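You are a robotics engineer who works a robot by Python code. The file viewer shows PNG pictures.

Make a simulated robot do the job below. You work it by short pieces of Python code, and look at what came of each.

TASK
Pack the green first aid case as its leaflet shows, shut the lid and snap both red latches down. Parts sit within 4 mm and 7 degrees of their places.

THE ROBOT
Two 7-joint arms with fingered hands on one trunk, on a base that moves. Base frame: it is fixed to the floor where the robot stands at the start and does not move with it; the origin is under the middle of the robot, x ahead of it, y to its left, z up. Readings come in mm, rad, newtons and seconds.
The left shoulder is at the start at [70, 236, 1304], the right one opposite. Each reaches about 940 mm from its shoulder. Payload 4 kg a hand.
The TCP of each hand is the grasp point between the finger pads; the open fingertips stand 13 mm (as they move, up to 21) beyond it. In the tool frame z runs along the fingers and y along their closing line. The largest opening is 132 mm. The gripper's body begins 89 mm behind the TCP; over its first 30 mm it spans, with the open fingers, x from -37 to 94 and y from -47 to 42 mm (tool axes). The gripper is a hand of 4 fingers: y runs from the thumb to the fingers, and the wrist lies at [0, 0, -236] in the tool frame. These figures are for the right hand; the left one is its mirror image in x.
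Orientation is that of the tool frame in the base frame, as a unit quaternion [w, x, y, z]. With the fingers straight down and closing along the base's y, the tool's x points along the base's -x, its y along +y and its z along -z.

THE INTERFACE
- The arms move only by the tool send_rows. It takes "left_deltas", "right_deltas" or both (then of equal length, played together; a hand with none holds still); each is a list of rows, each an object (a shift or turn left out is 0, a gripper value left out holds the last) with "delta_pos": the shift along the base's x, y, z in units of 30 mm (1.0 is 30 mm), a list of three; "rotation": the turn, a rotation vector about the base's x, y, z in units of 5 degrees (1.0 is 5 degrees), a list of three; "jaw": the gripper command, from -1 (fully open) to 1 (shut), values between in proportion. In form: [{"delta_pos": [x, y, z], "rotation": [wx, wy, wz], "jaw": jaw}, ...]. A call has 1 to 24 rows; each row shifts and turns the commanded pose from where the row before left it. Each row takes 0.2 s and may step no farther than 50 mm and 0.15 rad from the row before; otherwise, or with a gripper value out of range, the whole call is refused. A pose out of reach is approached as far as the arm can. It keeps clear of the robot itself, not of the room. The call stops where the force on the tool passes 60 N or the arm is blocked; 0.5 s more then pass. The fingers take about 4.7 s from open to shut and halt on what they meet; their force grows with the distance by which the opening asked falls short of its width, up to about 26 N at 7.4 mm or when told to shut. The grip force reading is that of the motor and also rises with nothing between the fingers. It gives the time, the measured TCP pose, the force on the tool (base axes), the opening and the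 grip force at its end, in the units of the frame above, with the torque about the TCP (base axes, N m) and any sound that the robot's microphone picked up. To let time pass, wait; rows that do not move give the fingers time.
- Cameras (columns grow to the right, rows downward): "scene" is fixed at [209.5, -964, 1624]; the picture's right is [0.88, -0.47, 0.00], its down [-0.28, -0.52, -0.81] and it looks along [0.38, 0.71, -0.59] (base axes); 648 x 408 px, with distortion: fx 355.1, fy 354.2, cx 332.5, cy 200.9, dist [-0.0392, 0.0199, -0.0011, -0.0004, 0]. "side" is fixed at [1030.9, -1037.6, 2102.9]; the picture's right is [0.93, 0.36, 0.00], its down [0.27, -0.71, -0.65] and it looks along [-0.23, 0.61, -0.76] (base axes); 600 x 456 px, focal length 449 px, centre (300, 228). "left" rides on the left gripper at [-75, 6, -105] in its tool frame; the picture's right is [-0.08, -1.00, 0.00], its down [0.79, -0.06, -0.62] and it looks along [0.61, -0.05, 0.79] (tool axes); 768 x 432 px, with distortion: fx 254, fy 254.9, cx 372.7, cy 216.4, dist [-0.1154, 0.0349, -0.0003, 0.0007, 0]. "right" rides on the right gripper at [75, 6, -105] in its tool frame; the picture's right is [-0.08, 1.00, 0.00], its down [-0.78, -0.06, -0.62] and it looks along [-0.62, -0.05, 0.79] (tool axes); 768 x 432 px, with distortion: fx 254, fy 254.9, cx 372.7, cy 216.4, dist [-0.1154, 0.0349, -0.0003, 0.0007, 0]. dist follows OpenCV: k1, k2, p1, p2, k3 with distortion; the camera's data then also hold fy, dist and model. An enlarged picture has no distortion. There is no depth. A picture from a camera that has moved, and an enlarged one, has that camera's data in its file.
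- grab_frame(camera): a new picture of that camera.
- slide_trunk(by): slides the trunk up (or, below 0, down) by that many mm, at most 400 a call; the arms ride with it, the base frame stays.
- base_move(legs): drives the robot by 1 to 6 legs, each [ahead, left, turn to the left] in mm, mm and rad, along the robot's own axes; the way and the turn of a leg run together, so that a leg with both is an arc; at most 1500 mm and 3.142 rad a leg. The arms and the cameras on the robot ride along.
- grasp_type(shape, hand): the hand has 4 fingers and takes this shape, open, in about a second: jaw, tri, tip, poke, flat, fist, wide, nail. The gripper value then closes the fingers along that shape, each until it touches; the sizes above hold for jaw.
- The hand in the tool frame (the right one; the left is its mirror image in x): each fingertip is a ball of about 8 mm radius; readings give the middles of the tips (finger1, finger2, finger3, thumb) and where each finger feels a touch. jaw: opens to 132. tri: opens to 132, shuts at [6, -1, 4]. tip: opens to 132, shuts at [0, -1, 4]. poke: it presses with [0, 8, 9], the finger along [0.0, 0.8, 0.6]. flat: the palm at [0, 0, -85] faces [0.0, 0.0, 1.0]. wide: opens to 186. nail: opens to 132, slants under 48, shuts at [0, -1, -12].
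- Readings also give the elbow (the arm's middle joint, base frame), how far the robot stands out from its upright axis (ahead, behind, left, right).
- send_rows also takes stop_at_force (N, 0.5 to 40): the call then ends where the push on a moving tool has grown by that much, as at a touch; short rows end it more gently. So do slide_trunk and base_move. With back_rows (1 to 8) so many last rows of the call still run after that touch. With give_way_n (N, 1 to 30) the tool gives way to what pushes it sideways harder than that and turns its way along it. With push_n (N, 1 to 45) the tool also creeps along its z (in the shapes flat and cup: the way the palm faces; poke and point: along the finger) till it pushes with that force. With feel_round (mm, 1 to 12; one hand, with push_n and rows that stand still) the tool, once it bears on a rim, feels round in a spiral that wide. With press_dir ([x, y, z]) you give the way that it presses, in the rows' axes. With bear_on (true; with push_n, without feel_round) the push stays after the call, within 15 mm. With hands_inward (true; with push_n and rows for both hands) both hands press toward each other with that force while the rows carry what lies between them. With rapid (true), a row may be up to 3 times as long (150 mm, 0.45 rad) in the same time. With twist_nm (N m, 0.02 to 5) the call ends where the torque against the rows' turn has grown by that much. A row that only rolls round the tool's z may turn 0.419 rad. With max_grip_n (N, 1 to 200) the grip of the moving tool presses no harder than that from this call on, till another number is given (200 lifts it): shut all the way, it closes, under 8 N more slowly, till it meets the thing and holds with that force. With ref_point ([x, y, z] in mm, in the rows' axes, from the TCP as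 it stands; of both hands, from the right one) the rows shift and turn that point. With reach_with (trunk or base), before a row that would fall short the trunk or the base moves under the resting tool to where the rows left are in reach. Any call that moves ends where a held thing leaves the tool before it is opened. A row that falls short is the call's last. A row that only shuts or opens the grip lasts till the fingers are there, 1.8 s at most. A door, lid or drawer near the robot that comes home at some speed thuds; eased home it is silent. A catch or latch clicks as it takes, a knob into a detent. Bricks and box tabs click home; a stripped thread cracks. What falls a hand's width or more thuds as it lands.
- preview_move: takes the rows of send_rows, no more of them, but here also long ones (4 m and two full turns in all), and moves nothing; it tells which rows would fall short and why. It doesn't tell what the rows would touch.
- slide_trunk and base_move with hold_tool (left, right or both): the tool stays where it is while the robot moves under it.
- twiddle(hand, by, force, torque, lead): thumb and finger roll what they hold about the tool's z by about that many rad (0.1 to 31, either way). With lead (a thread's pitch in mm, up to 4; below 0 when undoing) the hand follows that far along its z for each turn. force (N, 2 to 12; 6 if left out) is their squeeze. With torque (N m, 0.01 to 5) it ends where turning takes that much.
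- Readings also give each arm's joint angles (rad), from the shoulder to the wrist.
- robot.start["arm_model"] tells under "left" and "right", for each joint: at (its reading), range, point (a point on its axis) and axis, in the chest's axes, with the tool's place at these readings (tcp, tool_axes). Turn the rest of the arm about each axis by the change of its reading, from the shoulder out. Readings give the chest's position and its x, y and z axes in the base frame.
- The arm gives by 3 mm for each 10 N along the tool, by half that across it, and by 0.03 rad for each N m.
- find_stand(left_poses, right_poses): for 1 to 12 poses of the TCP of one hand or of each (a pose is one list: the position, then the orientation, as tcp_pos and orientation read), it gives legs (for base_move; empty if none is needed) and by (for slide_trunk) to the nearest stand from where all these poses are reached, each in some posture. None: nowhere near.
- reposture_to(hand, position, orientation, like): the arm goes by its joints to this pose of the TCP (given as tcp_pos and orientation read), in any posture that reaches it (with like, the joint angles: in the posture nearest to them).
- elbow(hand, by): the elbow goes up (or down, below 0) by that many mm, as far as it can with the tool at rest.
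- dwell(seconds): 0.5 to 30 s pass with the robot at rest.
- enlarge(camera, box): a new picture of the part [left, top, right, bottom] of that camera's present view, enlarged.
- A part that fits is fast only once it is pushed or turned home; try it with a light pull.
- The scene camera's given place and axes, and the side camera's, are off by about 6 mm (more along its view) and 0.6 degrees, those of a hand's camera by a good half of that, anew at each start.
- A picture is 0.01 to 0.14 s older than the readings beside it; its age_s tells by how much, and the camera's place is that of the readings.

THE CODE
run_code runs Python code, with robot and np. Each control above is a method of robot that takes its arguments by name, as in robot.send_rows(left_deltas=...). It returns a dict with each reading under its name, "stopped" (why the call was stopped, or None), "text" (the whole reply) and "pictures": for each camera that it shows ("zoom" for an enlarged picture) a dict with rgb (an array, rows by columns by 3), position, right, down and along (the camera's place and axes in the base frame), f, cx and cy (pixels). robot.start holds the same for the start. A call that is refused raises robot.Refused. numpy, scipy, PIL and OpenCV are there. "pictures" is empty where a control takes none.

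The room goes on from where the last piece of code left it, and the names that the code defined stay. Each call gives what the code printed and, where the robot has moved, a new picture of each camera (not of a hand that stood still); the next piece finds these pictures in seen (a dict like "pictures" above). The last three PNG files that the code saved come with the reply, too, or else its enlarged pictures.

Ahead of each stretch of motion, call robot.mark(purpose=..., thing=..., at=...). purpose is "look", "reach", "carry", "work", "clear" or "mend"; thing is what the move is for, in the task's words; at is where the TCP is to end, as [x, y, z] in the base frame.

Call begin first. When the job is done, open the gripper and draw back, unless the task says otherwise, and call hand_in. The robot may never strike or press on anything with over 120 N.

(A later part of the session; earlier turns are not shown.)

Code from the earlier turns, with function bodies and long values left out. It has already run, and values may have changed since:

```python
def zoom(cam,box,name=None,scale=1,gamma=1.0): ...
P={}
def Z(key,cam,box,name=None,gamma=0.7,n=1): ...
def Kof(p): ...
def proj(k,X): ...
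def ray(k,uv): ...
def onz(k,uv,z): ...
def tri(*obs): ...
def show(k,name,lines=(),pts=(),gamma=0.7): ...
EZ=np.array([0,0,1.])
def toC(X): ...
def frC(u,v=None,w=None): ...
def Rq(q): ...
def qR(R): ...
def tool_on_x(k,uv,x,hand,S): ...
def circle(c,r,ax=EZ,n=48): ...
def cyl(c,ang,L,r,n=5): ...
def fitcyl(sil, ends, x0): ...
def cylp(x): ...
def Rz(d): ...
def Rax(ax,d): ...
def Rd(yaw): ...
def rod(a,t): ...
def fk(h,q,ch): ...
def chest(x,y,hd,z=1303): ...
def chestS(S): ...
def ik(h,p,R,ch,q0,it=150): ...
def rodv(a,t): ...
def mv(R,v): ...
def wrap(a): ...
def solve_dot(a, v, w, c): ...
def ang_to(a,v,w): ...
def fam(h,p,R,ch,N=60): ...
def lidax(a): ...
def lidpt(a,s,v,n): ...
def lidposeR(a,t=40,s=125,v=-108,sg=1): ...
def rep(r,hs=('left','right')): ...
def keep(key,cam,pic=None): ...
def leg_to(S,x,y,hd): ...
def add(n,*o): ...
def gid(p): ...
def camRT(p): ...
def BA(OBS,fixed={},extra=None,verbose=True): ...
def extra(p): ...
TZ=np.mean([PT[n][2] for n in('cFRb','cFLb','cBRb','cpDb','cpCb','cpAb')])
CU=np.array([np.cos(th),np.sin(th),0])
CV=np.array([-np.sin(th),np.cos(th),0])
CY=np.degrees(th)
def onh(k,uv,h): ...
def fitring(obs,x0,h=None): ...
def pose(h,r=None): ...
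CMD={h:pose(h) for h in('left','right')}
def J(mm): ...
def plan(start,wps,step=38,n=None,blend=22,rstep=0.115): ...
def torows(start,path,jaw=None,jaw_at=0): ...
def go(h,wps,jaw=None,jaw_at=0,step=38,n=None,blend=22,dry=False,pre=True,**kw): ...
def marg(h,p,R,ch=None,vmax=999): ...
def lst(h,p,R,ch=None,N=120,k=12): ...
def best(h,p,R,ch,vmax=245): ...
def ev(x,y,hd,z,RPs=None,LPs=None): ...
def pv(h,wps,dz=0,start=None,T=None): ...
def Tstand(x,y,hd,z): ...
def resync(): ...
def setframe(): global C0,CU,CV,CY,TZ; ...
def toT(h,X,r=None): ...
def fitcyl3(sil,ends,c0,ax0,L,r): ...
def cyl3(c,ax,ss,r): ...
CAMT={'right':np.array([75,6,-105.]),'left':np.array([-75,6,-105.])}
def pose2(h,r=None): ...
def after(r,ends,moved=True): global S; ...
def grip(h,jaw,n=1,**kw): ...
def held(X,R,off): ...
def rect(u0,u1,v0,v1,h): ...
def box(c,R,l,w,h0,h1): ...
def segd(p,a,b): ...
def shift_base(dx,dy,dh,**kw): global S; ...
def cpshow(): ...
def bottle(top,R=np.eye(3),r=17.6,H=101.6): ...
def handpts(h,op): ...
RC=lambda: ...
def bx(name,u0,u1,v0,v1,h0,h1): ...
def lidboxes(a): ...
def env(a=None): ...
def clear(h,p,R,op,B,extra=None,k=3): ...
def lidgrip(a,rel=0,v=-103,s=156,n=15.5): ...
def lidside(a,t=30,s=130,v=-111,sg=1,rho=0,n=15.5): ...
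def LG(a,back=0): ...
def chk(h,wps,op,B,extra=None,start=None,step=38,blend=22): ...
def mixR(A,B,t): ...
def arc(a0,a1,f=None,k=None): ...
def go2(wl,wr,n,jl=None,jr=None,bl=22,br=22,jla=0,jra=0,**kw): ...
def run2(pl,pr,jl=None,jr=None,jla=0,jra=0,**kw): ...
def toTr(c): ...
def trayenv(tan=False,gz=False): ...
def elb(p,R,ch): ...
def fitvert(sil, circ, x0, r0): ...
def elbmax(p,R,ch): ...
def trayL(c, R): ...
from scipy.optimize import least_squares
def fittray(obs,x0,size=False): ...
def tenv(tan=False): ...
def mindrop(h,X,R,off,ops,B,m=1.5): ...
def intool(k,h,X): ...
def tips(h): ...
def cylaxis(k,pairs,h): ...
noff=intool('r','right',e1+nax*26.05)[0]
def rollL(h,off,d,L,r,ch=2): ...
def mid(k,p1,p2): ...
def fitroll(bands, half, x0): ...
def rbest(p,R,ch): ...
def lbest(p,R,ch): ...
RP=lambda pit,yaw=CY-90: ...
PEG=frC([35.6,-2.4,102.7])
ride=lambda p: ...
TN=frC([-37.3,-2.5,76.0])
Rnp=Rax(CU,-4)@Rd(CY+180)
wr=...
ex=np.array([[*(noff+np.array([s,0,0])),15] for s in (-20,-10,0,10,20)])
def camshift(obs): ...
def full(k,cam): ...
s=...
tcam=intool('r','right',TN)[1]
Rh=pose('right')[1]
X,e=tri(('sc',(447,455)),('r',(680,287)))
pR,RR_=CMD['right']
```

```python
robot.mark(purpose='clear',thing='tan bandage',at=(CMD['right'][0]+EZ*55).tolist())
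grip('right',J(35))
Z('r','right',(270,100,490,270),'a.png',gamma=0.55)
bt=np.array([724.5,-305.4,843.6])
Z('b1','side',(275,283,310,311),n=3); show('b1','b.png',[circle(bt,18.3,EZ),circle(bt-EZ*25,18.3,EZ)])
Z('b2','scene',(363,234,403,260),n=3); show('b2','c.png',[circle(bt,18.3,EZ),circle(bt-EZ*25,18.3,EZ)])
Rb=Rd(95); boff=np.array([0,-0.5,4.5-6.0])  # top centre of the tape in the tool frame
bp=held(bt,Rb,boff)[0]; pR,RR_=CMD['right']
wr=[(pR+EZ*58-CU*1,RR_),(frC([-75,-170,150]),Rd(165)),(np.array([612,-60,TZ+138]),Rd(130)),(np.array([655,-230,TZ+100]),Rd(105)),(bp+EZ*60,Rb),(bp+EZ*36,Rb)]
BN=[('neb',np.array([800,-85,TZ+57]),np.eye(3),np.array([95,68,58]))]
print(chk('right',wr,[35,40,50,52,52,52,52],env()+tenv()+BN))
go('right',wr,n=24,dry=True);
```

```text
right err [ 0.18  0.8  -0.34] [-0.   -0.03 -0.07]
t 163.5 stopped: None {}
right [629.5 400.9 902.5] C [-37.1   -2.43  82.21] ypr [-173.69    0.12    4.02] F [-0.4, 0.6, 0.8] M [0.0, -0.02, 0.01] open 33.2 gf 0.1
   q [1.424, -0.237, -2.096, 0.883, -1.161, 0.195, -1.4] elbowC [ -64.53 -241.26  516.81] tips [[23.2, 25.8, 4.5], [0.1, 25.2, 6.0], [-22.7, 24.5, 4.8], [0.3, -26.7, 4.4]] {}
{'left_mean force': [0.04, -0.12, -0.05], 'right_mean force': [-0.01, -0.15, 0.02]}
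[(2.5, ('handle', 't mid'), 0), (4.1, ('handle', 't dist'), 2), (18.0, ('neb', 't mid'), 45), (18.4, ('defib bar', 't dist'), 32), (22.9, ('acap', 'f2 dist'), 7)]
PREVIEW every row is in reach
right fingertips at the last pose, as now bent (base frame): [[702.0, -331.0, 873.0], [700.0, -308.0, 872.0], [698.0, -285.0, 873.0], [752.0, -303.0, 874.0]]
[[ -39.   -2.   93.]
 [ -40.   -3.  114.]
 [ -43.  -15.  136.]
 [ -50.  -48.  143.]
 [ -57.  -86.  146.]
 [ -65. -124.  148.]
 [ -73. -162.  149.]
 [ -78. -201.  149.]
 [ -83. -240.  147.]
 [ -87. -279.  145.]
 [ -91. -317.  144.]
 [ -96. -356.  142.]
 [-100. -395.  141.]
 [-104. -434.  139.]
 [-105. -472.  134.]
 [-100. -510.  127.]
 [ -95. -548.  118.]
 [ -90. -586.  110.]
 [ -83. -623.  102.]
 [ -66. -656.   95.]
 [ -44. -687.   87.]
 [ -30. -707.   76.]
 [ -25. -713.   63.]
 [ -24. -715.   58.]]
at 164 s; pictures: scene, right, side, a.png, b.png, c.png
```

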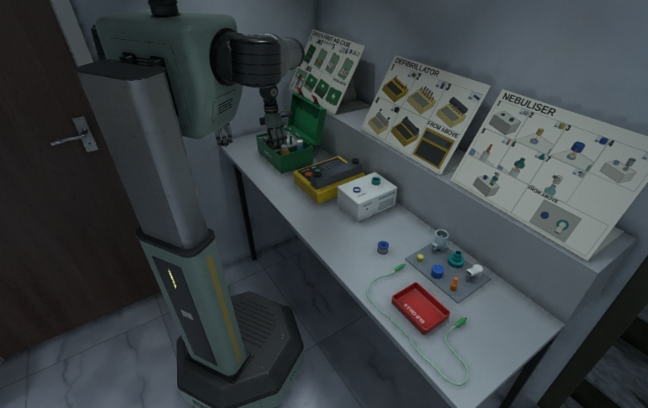

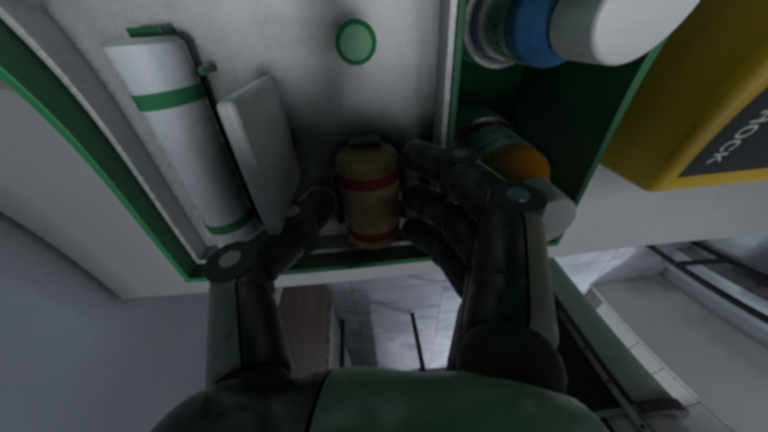

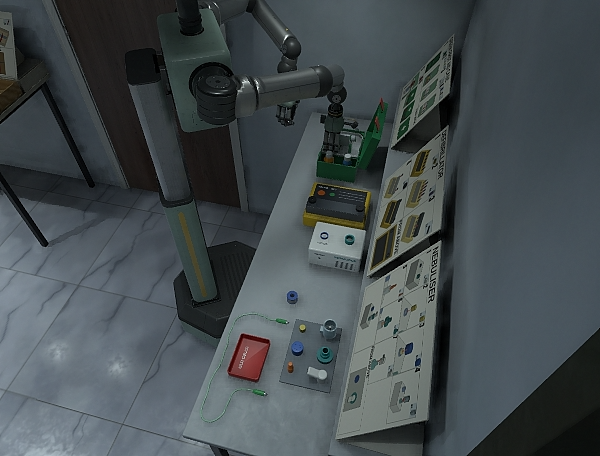

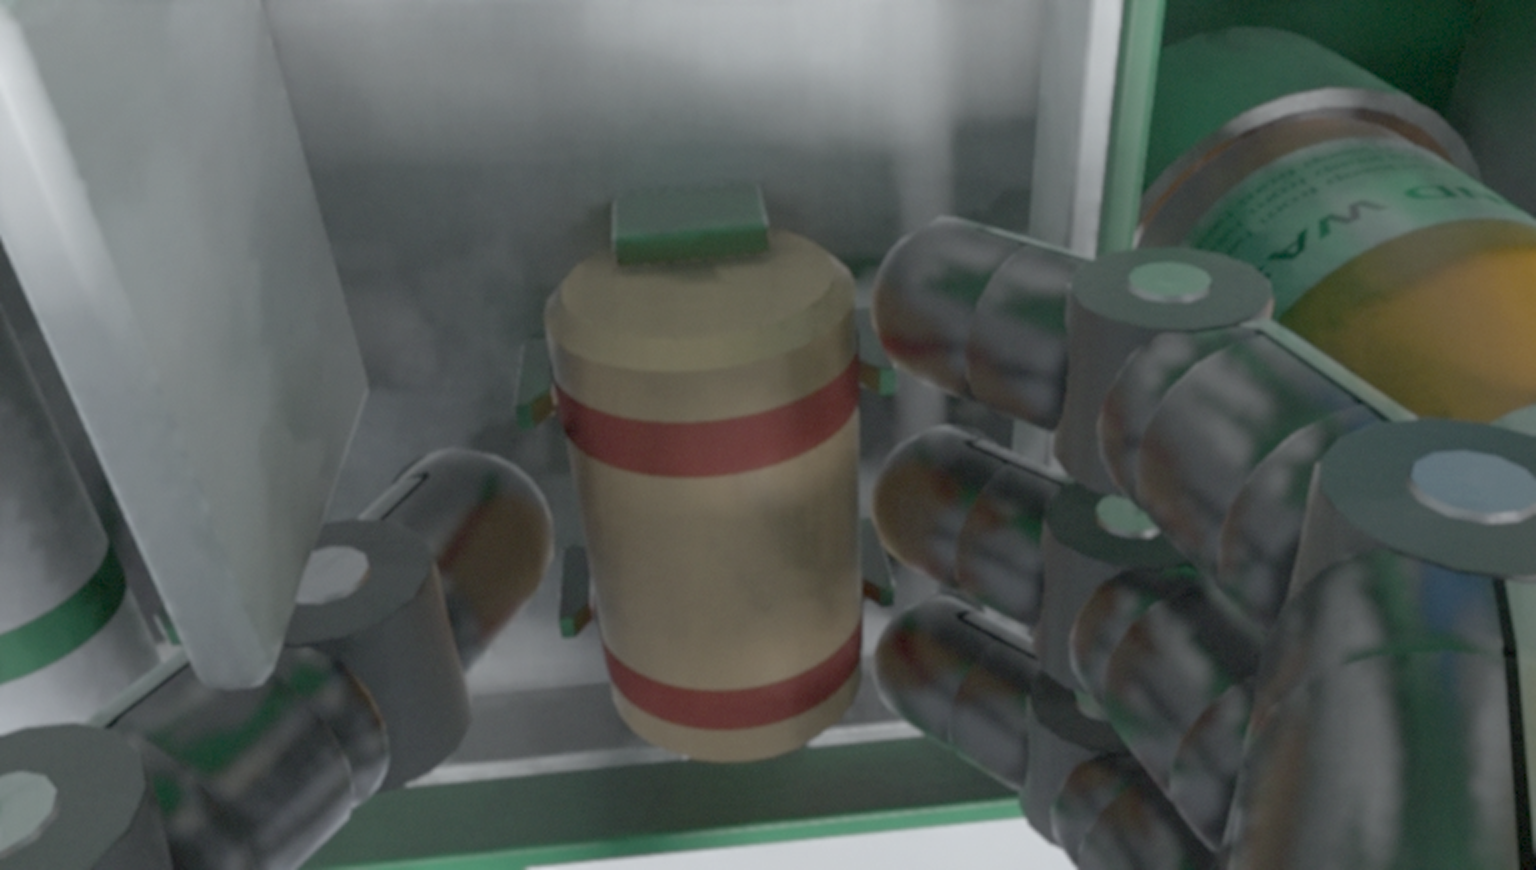

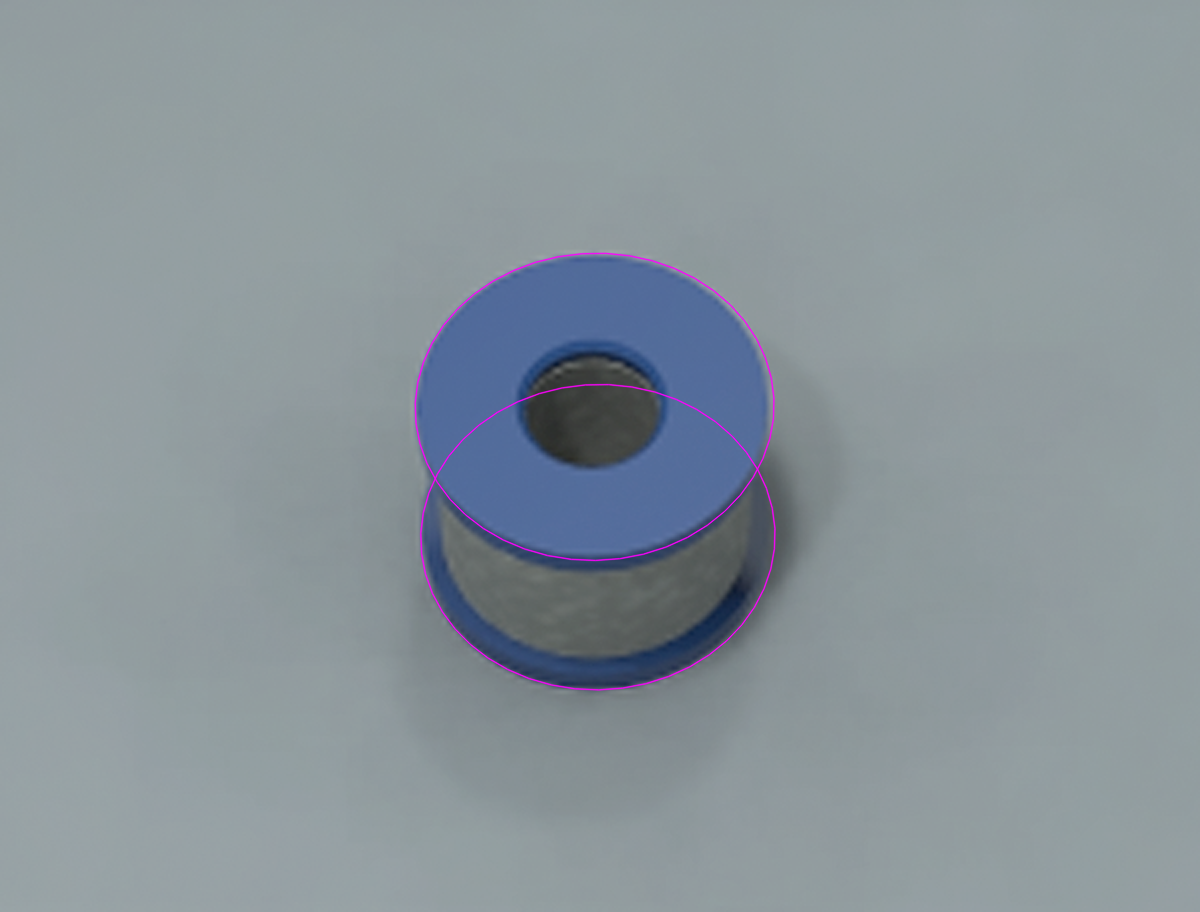

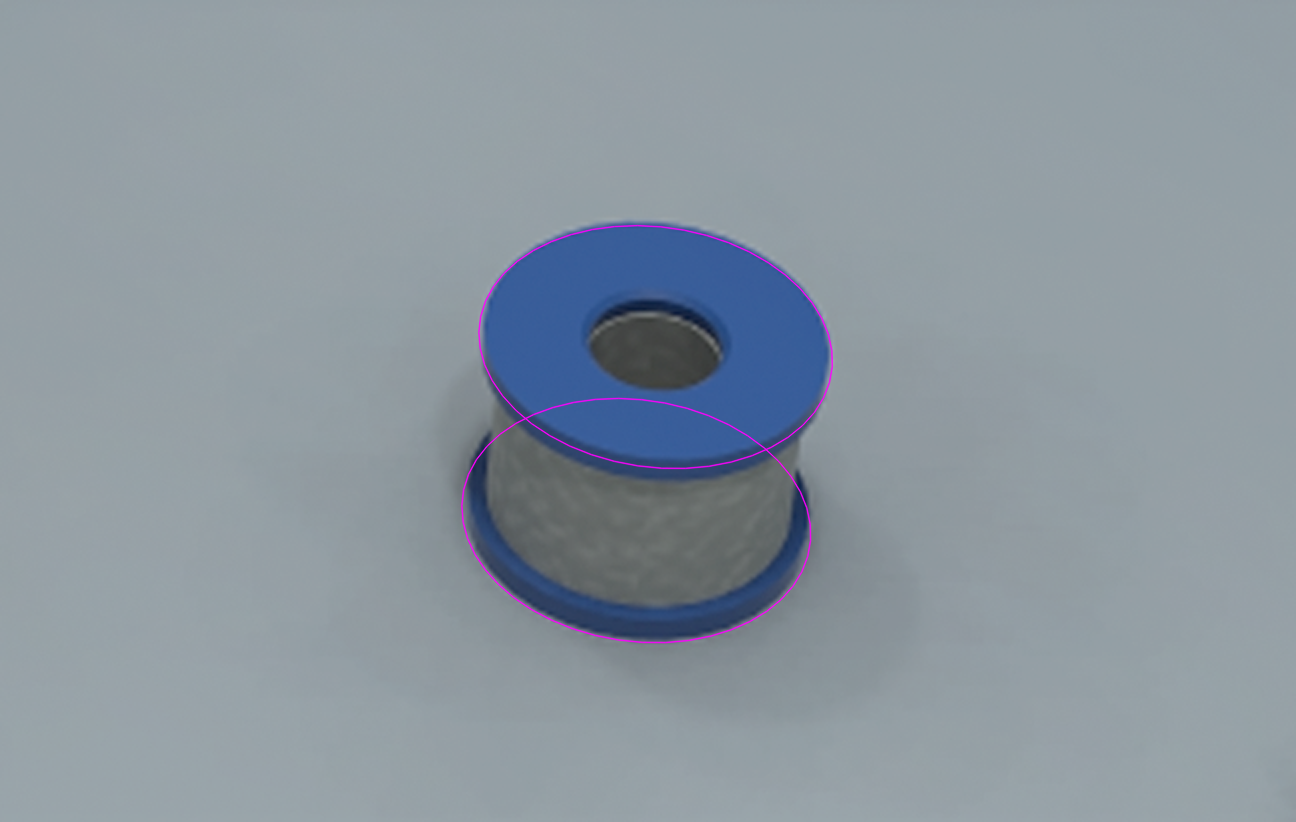

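```python
wr=[(pR+EZ*60-CU*1,RR_),(frC([-78,-170,152]),Rd(165)),(np.array([606,-60,TZ+142]),Rd(130)),(np.array([648,-232,TZ+108]),Rd(105)),(bp+EZ*62,Rb),(bp+EZ*34,Rb)]
robot.mark(purpose='reach',thing='blue tape',at=bp.tolist())
go('right',wr,n=24,jaw=J(50),jaw_at=4)
Z('r','right',(280,80,480,240)); show('r','a.png',[circle(bt,18,EZ),circle(bt-EZ*25,18,EZ)])
Z('b1','side',(270,270,315,311),n=3); show('b1','b.png',[circle(bt,18,EZ)]+[circle(t,8,np.array(P['b1']['along'])) for t in tips('right')])
Z('sd','side',(315,122,368,165),'c.png',n=3)
```

```text
right err [ 0.64 -2.75 -0.5 ] [-0.01  0.16  0.27]
t 170.0 stopped: None {}
right [ 725.7 -308.7  876.4] C [ -22.79 -718.38   56.11] ypr [95.27 -0.01  0.16] F [0.4, -0.8, 0.1] M [0.01, -0.01, 0.01] open 48.4 gf 0.0
   q [0.005, 1.799, -1.19, 1.95, -0.379, -0.124, -0.86] elbowC [ -99.24 -792.11  631.81] tips [[21.9, 32.0, 4.9], [-0.1, 33.1, 5.9], [-22.5, 33.1, 4.6], [-0.8, -34.5, 3.5]] {}
at 170 s; pictures: scene, right, side, a.png, b.png, c.png
```

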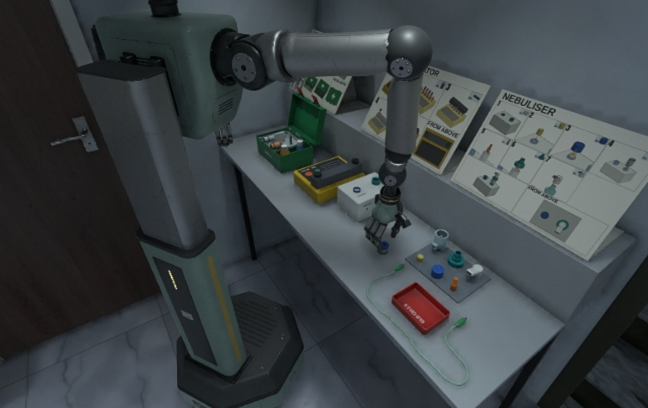

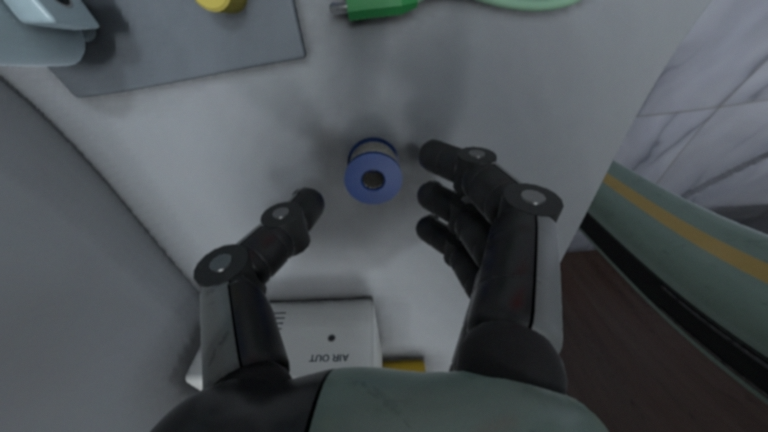

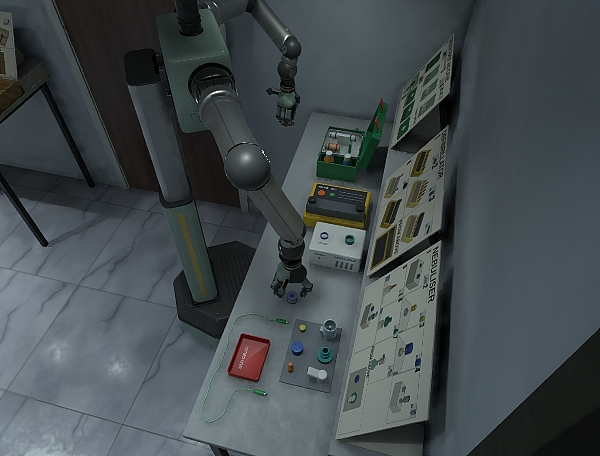

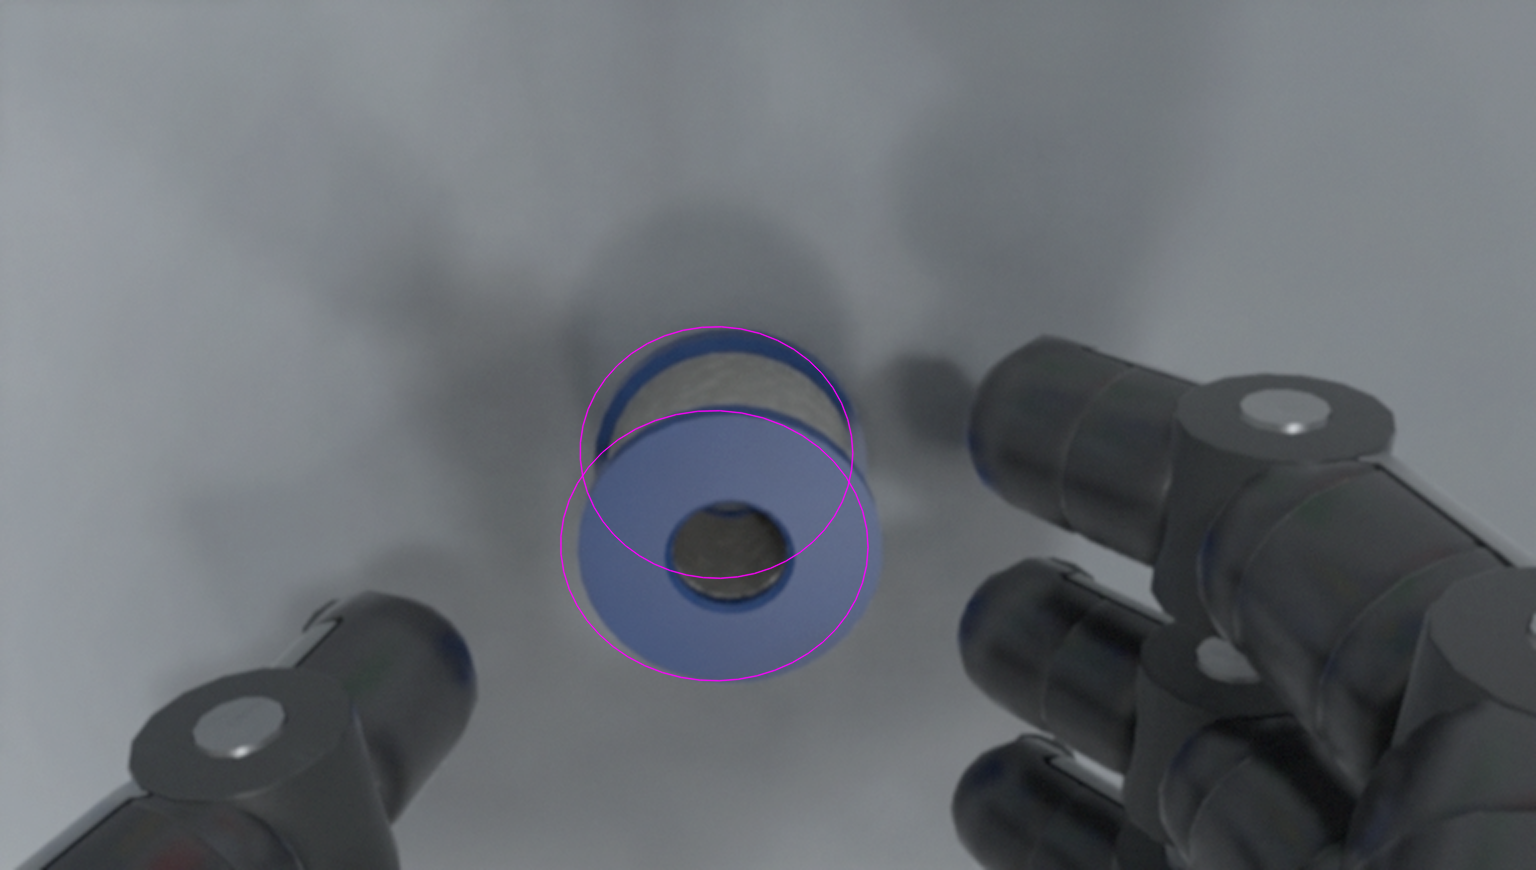

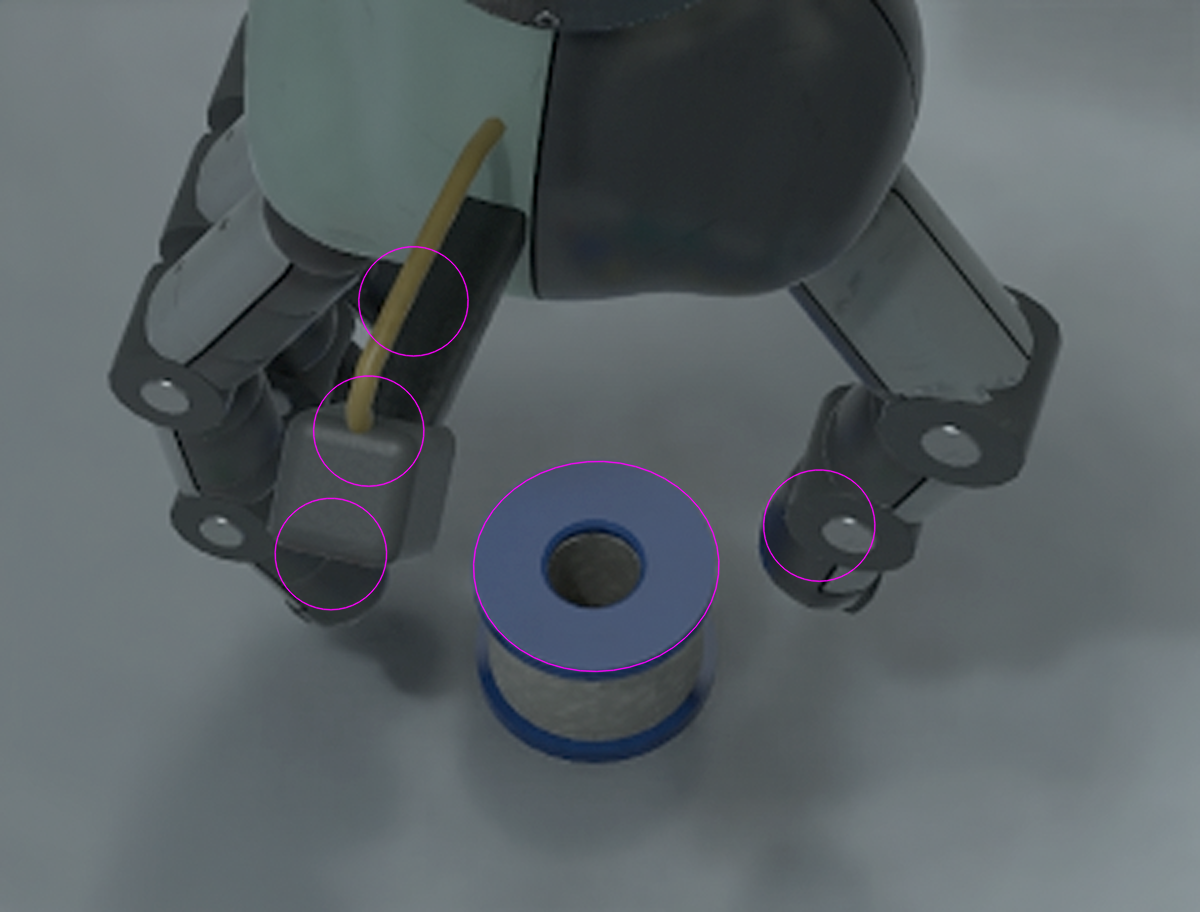

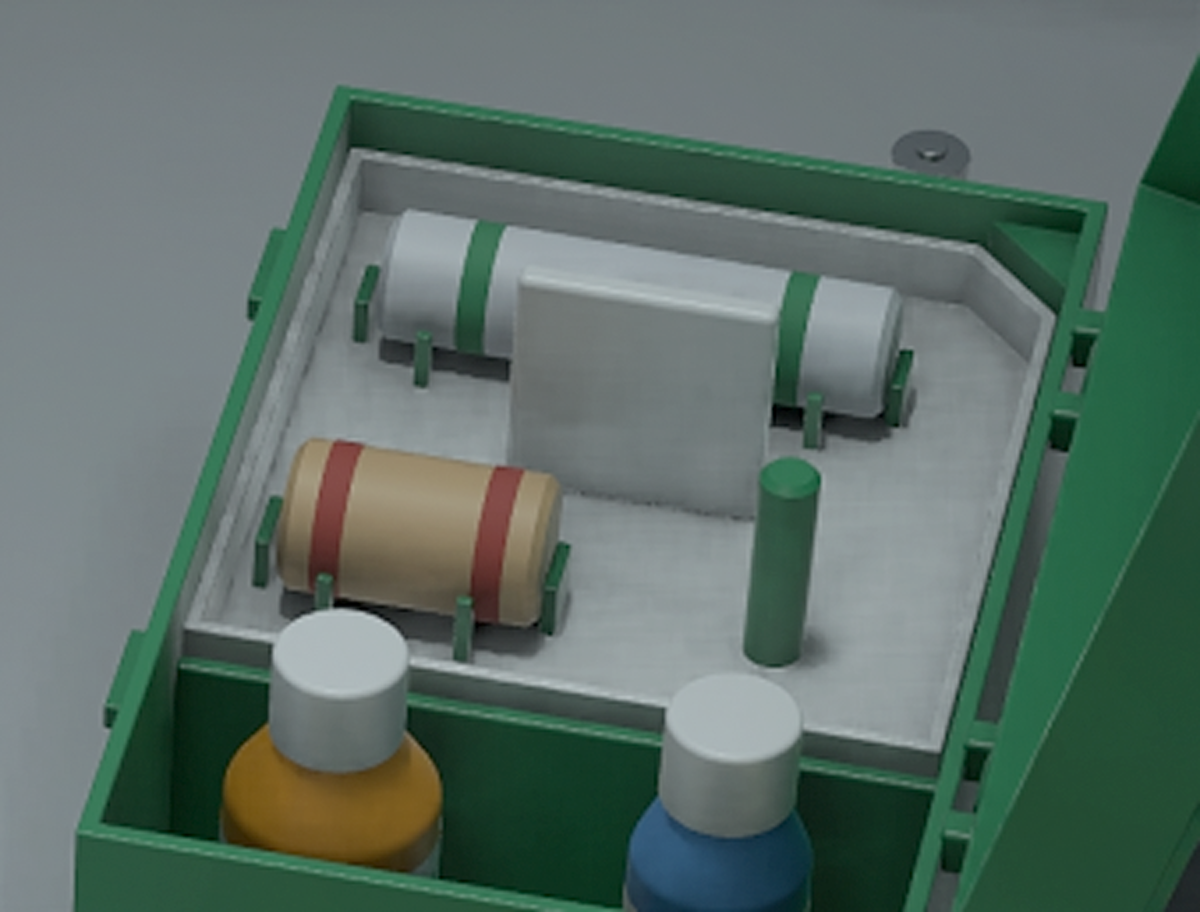

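```python
xb,e=fitring([('r',u) for u in [(578,550),(884,548),(731,413),(731,682),(625,645),(838,645)]],[*toC(bt)[:2],18],23.3); print(xb,e)
it=intool('r','right',frC([xb[0],xb[1],23.3])); print(it,CMD['right'][0])
pR,RR_=CMD['right']; boff=np.array([0,-0.3,-1.6])
tr=held(pR+RR_@it[0],Rb,boff); print(tr[0])
go('right',[tr],n=4)
grip('right',1.0,max_grip_n=8)
Z('r','right',(280,110,480,270),'a.png')
Z('b2','scene',(363,230,403,260),'b.png',n=3)
```

```text
[ -25.53 -714.51   17.97] 0.07698860211997172
(array([-2.59,  0.74, 31.21]), array([ 723.59, -307.68,  874.79])) [ 724.32 -306.82  875.85]
[ 723.01 -304.33  843.04]
right err [-0.71  0.34 -1.45] [-0.17  0.15  0.27]
t 172.0 stopped: None {}
right [ 723.4 -304.3  840.8] C [ -24.57 -713.74   20.51] ypr [95.27  0.15  0.17] F [-0.9, -0.2, 0.7] M [0.01, -0.01, 0.02] open 48.4 gf 0.1
   q [-0.007, 1.7, -1.185, 1.876, -0.38, -0.157, -0.887] elbowC [ -94.15 -790.78  597.61] tips [[21.9, 32.0, 4.9], [-0.1, 33.1, 5.9], [-22.5, 33.1, 4.6], [-0.8, -34.5, 3.5]] {}
right err [-0.96  1.27  0.08] [0.08 0.08 0.13]
t 174.5 stopped: None {}
right [ 722.6 -302.9  842.3] C [ -25.21 -712.26   22.01] ypr [95.27 -0.01  0.16] F [0.0, -0.5, -0.2] M [0.01, -0.01, -0.01] open 19.4 gf 5.5
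   q [-0.007, 1.7, -1.185, 1.878, -0.38, -0.157, -0.887] elbowC [ -94.15 -790.78  597.61] tips [[23.7, 6.6, 5.9], [-0.4, 24.2, 5.6], [-23.1, 6.9, 4.8], [0.0, -24.5, 4.2]] {'right_touch': [[16.2, 5.1, 6.3], [-0.5, 18.0, 4.9], [-17.5, 4.5, 4.9], [-0.3, -18.6, 4.0]]}
{'left_mean force': [-0.02, -0.04, -0.09], 'right_mean force': [0.12, -0.07, 0.28]}
at 175 s; pictures: scene, right, side, a.png, b.png
```

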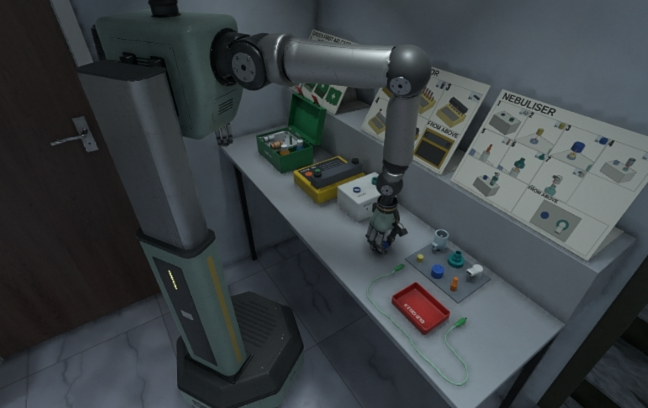

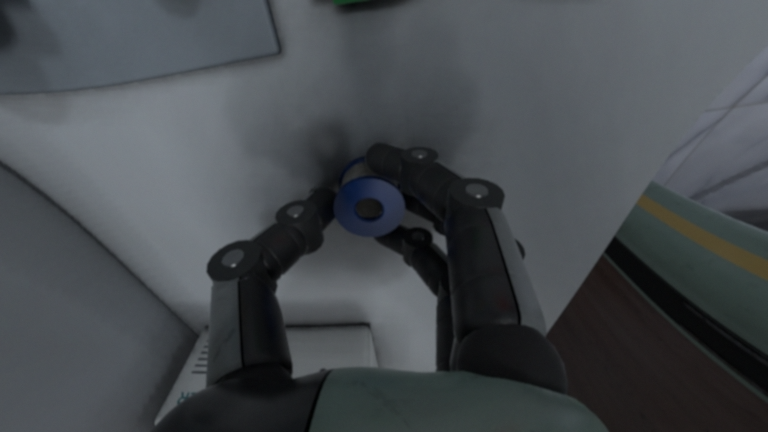

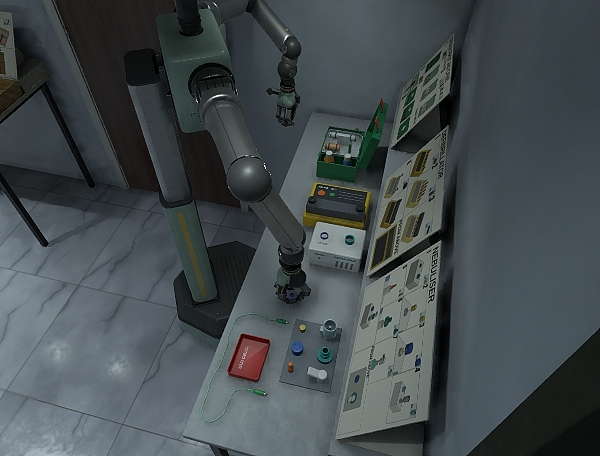

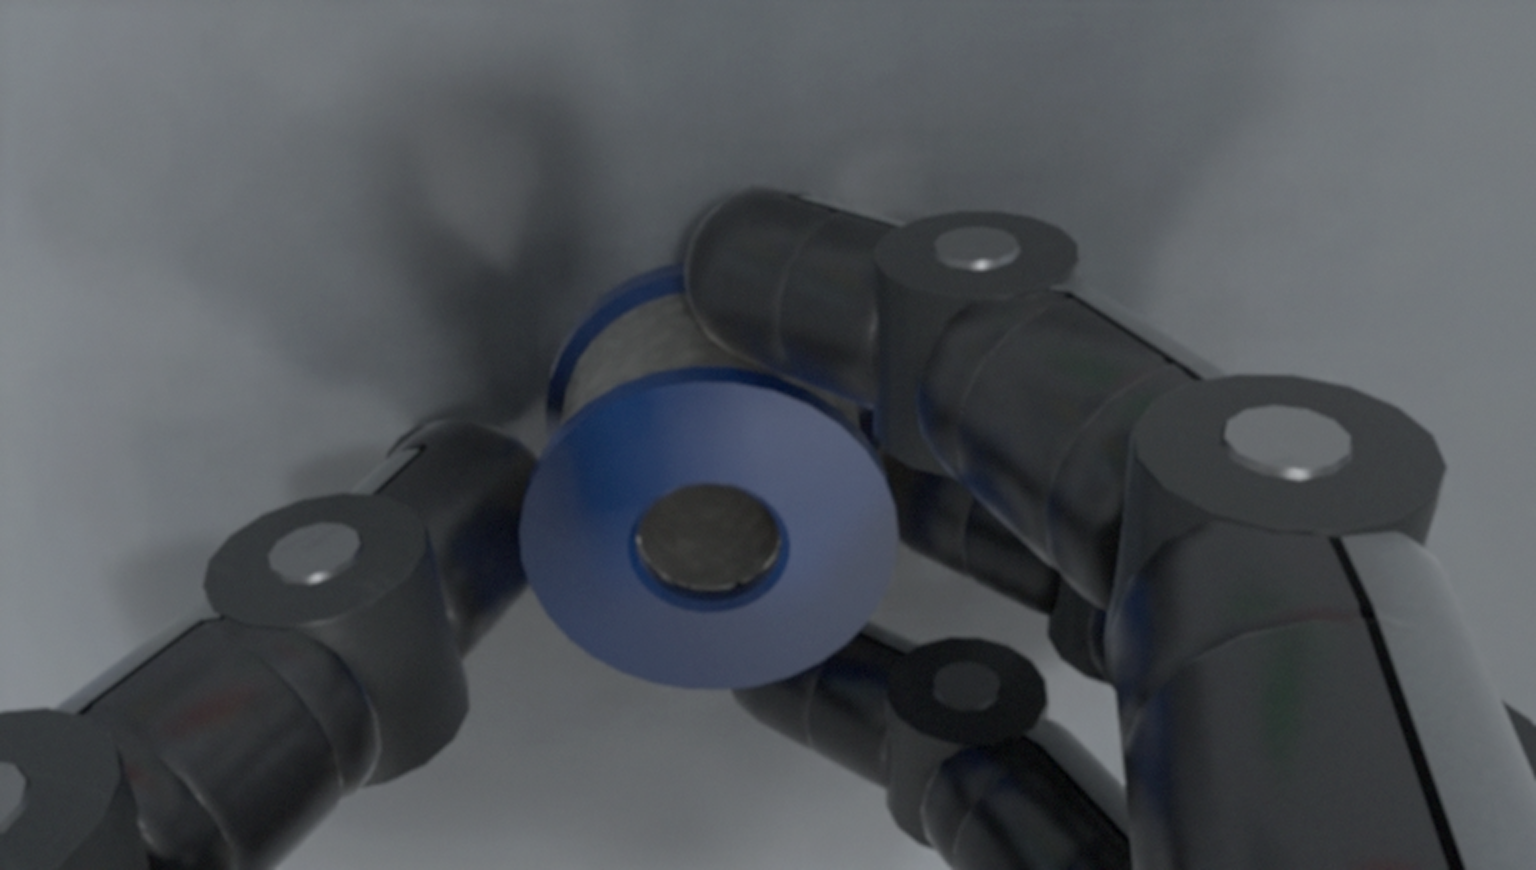

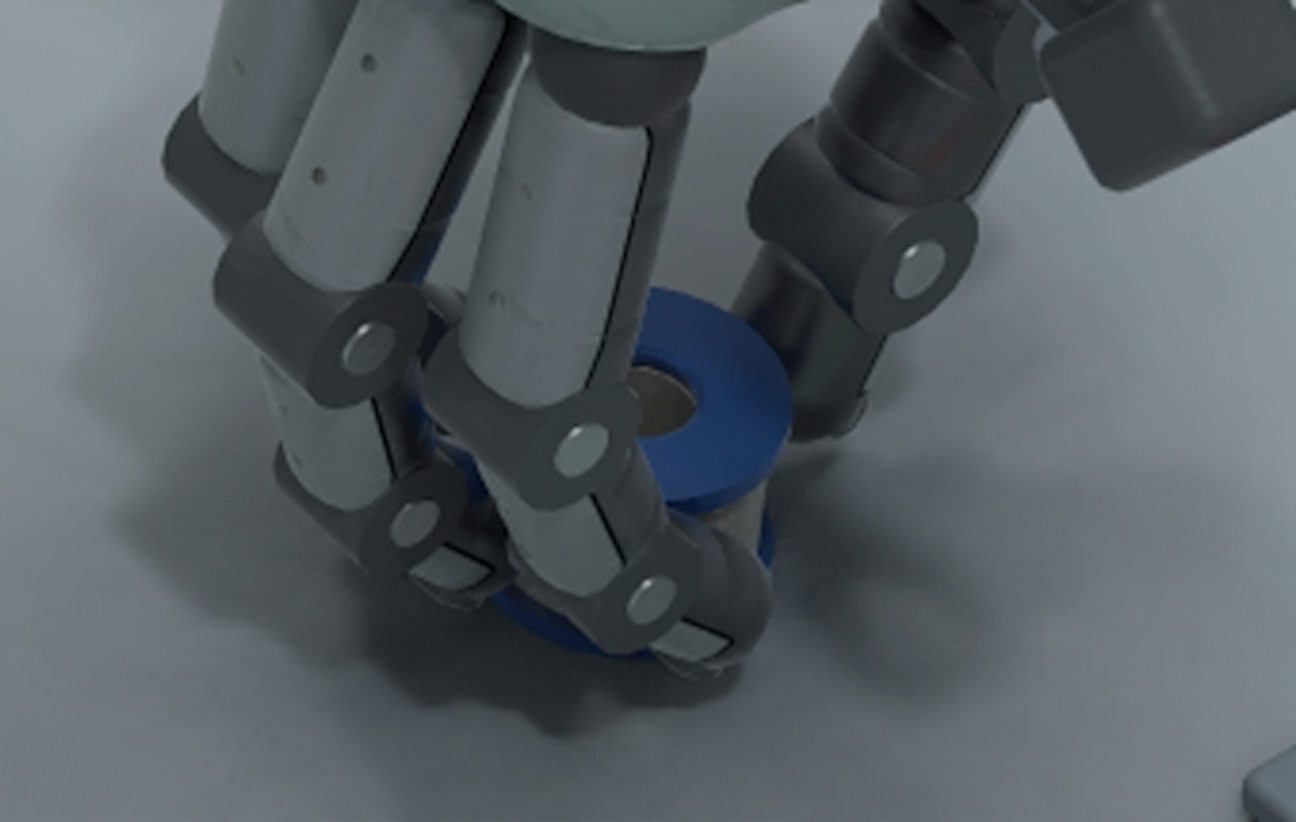

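```python
def ringtool(k,h,uvs,r=18.0):
    R=pose(h)[1]; t0=np.array(P[k]['position'])-R@CAMT[h]; rs=[ray(k,u) for u in uvs]; rs=[(R.T@(t-t0),R.T@v) for t,v in rs]
    f=lambda x:[np.hypot(*((t+v*(x[2]-t[2])/v[2])[:2]-x[:2]))-r for t,v in rs]
    s=least_squares(f,[0,0,0]); return s.x,np.abs(s.fun).max()
print(ringtool('r','right',[(520,535),(899,535),(710,381),(710,690),(575,643),(845,641)]), intool('r','right',onz('r',(709,545),843.6))[0])
P['bl0']=P['r']
PEG=frC([35.0,-2.6,102.7]); boff=np.array([-0.2,-0.3,-2.6]); Rbp=Rd(CY+95)
pR,RR_=CMD['right']
wr=[(pR+EZ*55,RR_),(np.array([645,-232,TZ+112]),Rd(96)),(np.array([600,-60,TZ+150]),Rd(98)),(frC([-55,-190,162]),Rbp),(frC([15,-45,156]),Rbp),held(PEG+EZ*46,Rbp,boff),held(PEG+EZ*32,Rbp,boff)]
ex=np.array([[13*np.cos(a),13*np.sin(a),z,5] for a in np.arange(0,6.28,0.785) for z in(2,18)])
print(chk('right',wr,35,env()+tenv(True)+BN,ex))
pp=go('right',wr,n=24,dry=True)
print(max(np.linalg.norm(r['delta_pos'])*30 for r in torows(CMD['right'],pp)))
print(pv('right',wr+[held(PEG-EZ*12,Rbp,boff)]))
```

```text
(array([-0.06, -1.15, -2.83]), np.float64(0.2154054758221413)) [-0.91 -1.22 -1.11]
[(2.7, ('table', 'held'), 0), (7.2, ('peg', 'held'), 59), (23.5, ('defib bar', 'held'), 33), (25.7, ('bcap', 'held'), 53), (26.8, ('acap', 'held'), 50)]
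PREVIEW right hand would fall short: row 9, 10 (row 9: joint 4 at its end (1 is at the shoulder); short by 30.0 mm and 0.0 rad; another posture of the arm reaches the last pose; with reach_with the robot looks for a place from which the rows are in reach)
right fingertips at the last pose, as now bent (base frame): [[699.0, 385.0, 947.0], [678.0, 405.0, 948.0], [690.0, 431.0, 948.0], [726.0, 414.0, 949.0]]
[[ -25. -713.   32.]
 [ -26. -712.   53.]
 [ -35. -702.   78.]
 [ -58. -676.   93.]
 [ -81. -646.  106.]
 [ -96. -613.  116.]
 [-102. -574.  125.]
 [-108. -536.  133.]
 [-113. -497.  141.]
 [-116. -458.  148.]
 [-110. -420.  152.]
 [-101. -381.  153.]
 [ -92. -342.  155.]
 [ -82. -303.  157.]
 [ -73. -265.  159.]
 [ -64. -226.  160.]
 [ -52. -188.  161.]
 [ -36. -151.  160.]
 [ -19. -115.  159.]
 [  -2.  -79.  157.]
 [  15.  -44.  154.]
 [  28.  -18.  146.]
 [  33.   -6.  136.]
 [  35.   -3.  132.]]
39.92663363153931
right hand would fall short: row 3, 4 (row 3: joint 4 at its end (1 is at the shoulder); short by 69.0 mm and 0.0 rad; another posture of the arm reaches the last pose; with reach_with the robot looks for a place from which the rows are in reach)
at 175 s; pictures: scene, side
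```

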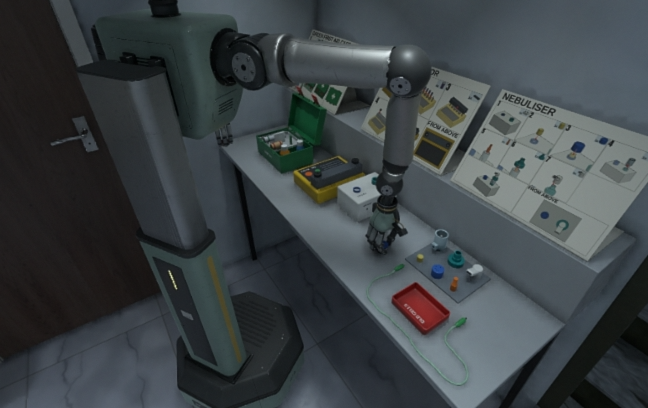

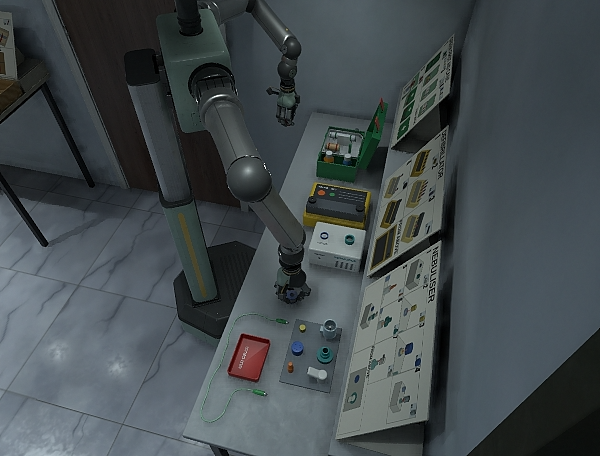

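```python
boff=np.array([-0.2,-1.1,-2.6])
wr=[(pR+EZ*75,RR_),(np.array([712,-235,TZ+165]),Rd(96)),(np.array([700,-60,TZ+172]),Rd(98)),(frC([-12,-170,168]),Rbp),(frC([22,-40,156]),Rbp),held(PEG+EZ*46,Rbp,boff),held(PEG+EZ*32,Rbp,boff)]
print(chk('right',wr,35,env()+tenv(True)+BN,ex))
pp=go('right',wr,n=24,dry=True)
print(max(np.linalg.norm(r['delta_pos'])*30 for r in torows(CMD['right'],pp)))
print(pv('right',wr+[held(PEG-EZ*12,Rbp,boff)]))
```

```text
[(2.7, ('table', 'held'), 0), (7.0, ('peg', 'held'), 59), (25.5, ('bcap', 'held'), 53), (29.8, ('neb', 'held'), 17), (33.1, ('defib bar', 'held'), 34)]
PREVIEW every row is in reach
right fingertips at the last pose, as now bent (base frame): [[698.0, 385.0, 947.0], [677.0, 404.0, 948.0], [689.0, 430.0, 948.0], [725.0, 414.0, 949.0]]
[[ -25. -714.   32.]
 [ -25. -713.   54.]
 [ -25. -710.   87.]
 [ -26. -691.  118.]
 [ -27. -663.  145.]
 [ -27. -630.  163.]
 [ -26. -592.  167.]
 [ -24. -553.  169.]
 [ -22. -513.  170.]
 [ -20. -474.  171.]
 [ -19. -434.  172.]
 [ -18. -395.  171.]
 [ -17. -356.  170.]
 [ -16. -316.  170.]
 [ -15. -277.  169.]
 [ -14. -237.  169.]
 [ -12. -198.  168.]
 [  -8. -159.  167.]
 [   1. -121.  163.]
 [  11.  -83.  160.]
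 [  21.  -45.  155.]
 [  29.  -18.  147.]
 [  33.   -7.  137.]
 [  34.   -3.  132.]]
39.44420596989365
every row is in reach
at 175 s; pictures: scene, side
```

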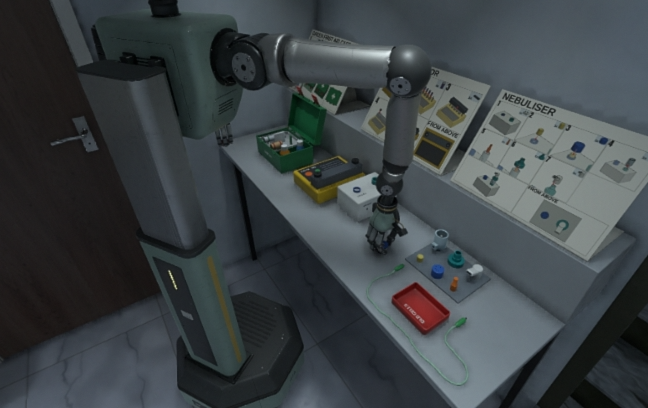

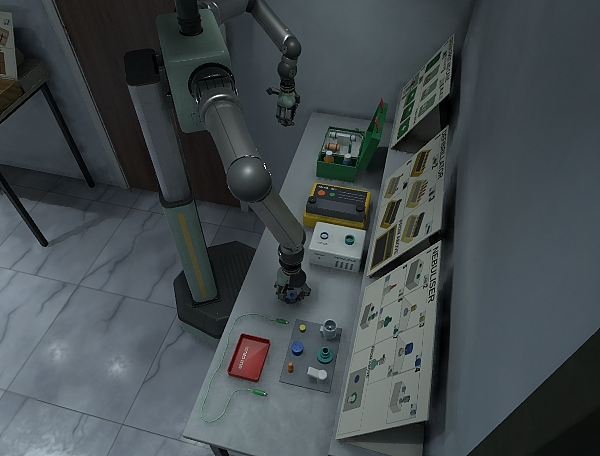

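```python
robot.mark(purpose='carry',thing='blue tape',at=held(PEG-EZ*10,Rbp,boff)[0].tolist())
go('right',wr,n=24)
def tapeL(h,off,H):
    p,R=pose2(h); c=p+R@off; return [circle(c,18,R[:,2]),circle(c,7.3,R[:,2]),circle(c+R[:,2]*H,18,R[:,2])]
Z('r','right',(280,110,480,270),'a.png',gamma=0.6)
Z('sd','side',(330,122,368,156),n=3); show('sd','b.png',tapeL('right',boff,25),gamma=0.6)
Z('sc','scene',(270,122,310,152),n=3); show('sc','c.png',tapeL('right',boff,25),gamma=0.6)
```

```text
right err [-0.19 -0.95  1.52] [ 0.34 -0.13 -0.29]
t 181.0 stopped: None {}
right [700.3 407.6 954.4] C [ 34.    -3.88 134.11] ypr [101.28  -0.31  -0.19] F [-0.7, -0.2, -0.2] M [0.0, 0.01, -0.01] open 19.2 gf 5.7
   q [1.515, -0.101, -2.025, 0.915, -1.166, 0.218, -0.03] elbowC [ -27.91 -272.86  549.51] tips [[23.7, 6.6, 5.9], [-0.4, 24.2, 5.6], [-23.1, 6.9, 4.8], [0.0, -24.5, 4.2]] {'right_touch': [[17.8, 4.6, 6.0], [-0.7, 18.1, 5.3], [-17.2, 4.9, 4.6], [0.1, -17.2, 3.5]]}
at 181 s; pictures: scene, right, side, a.png, b.png, c.png
```

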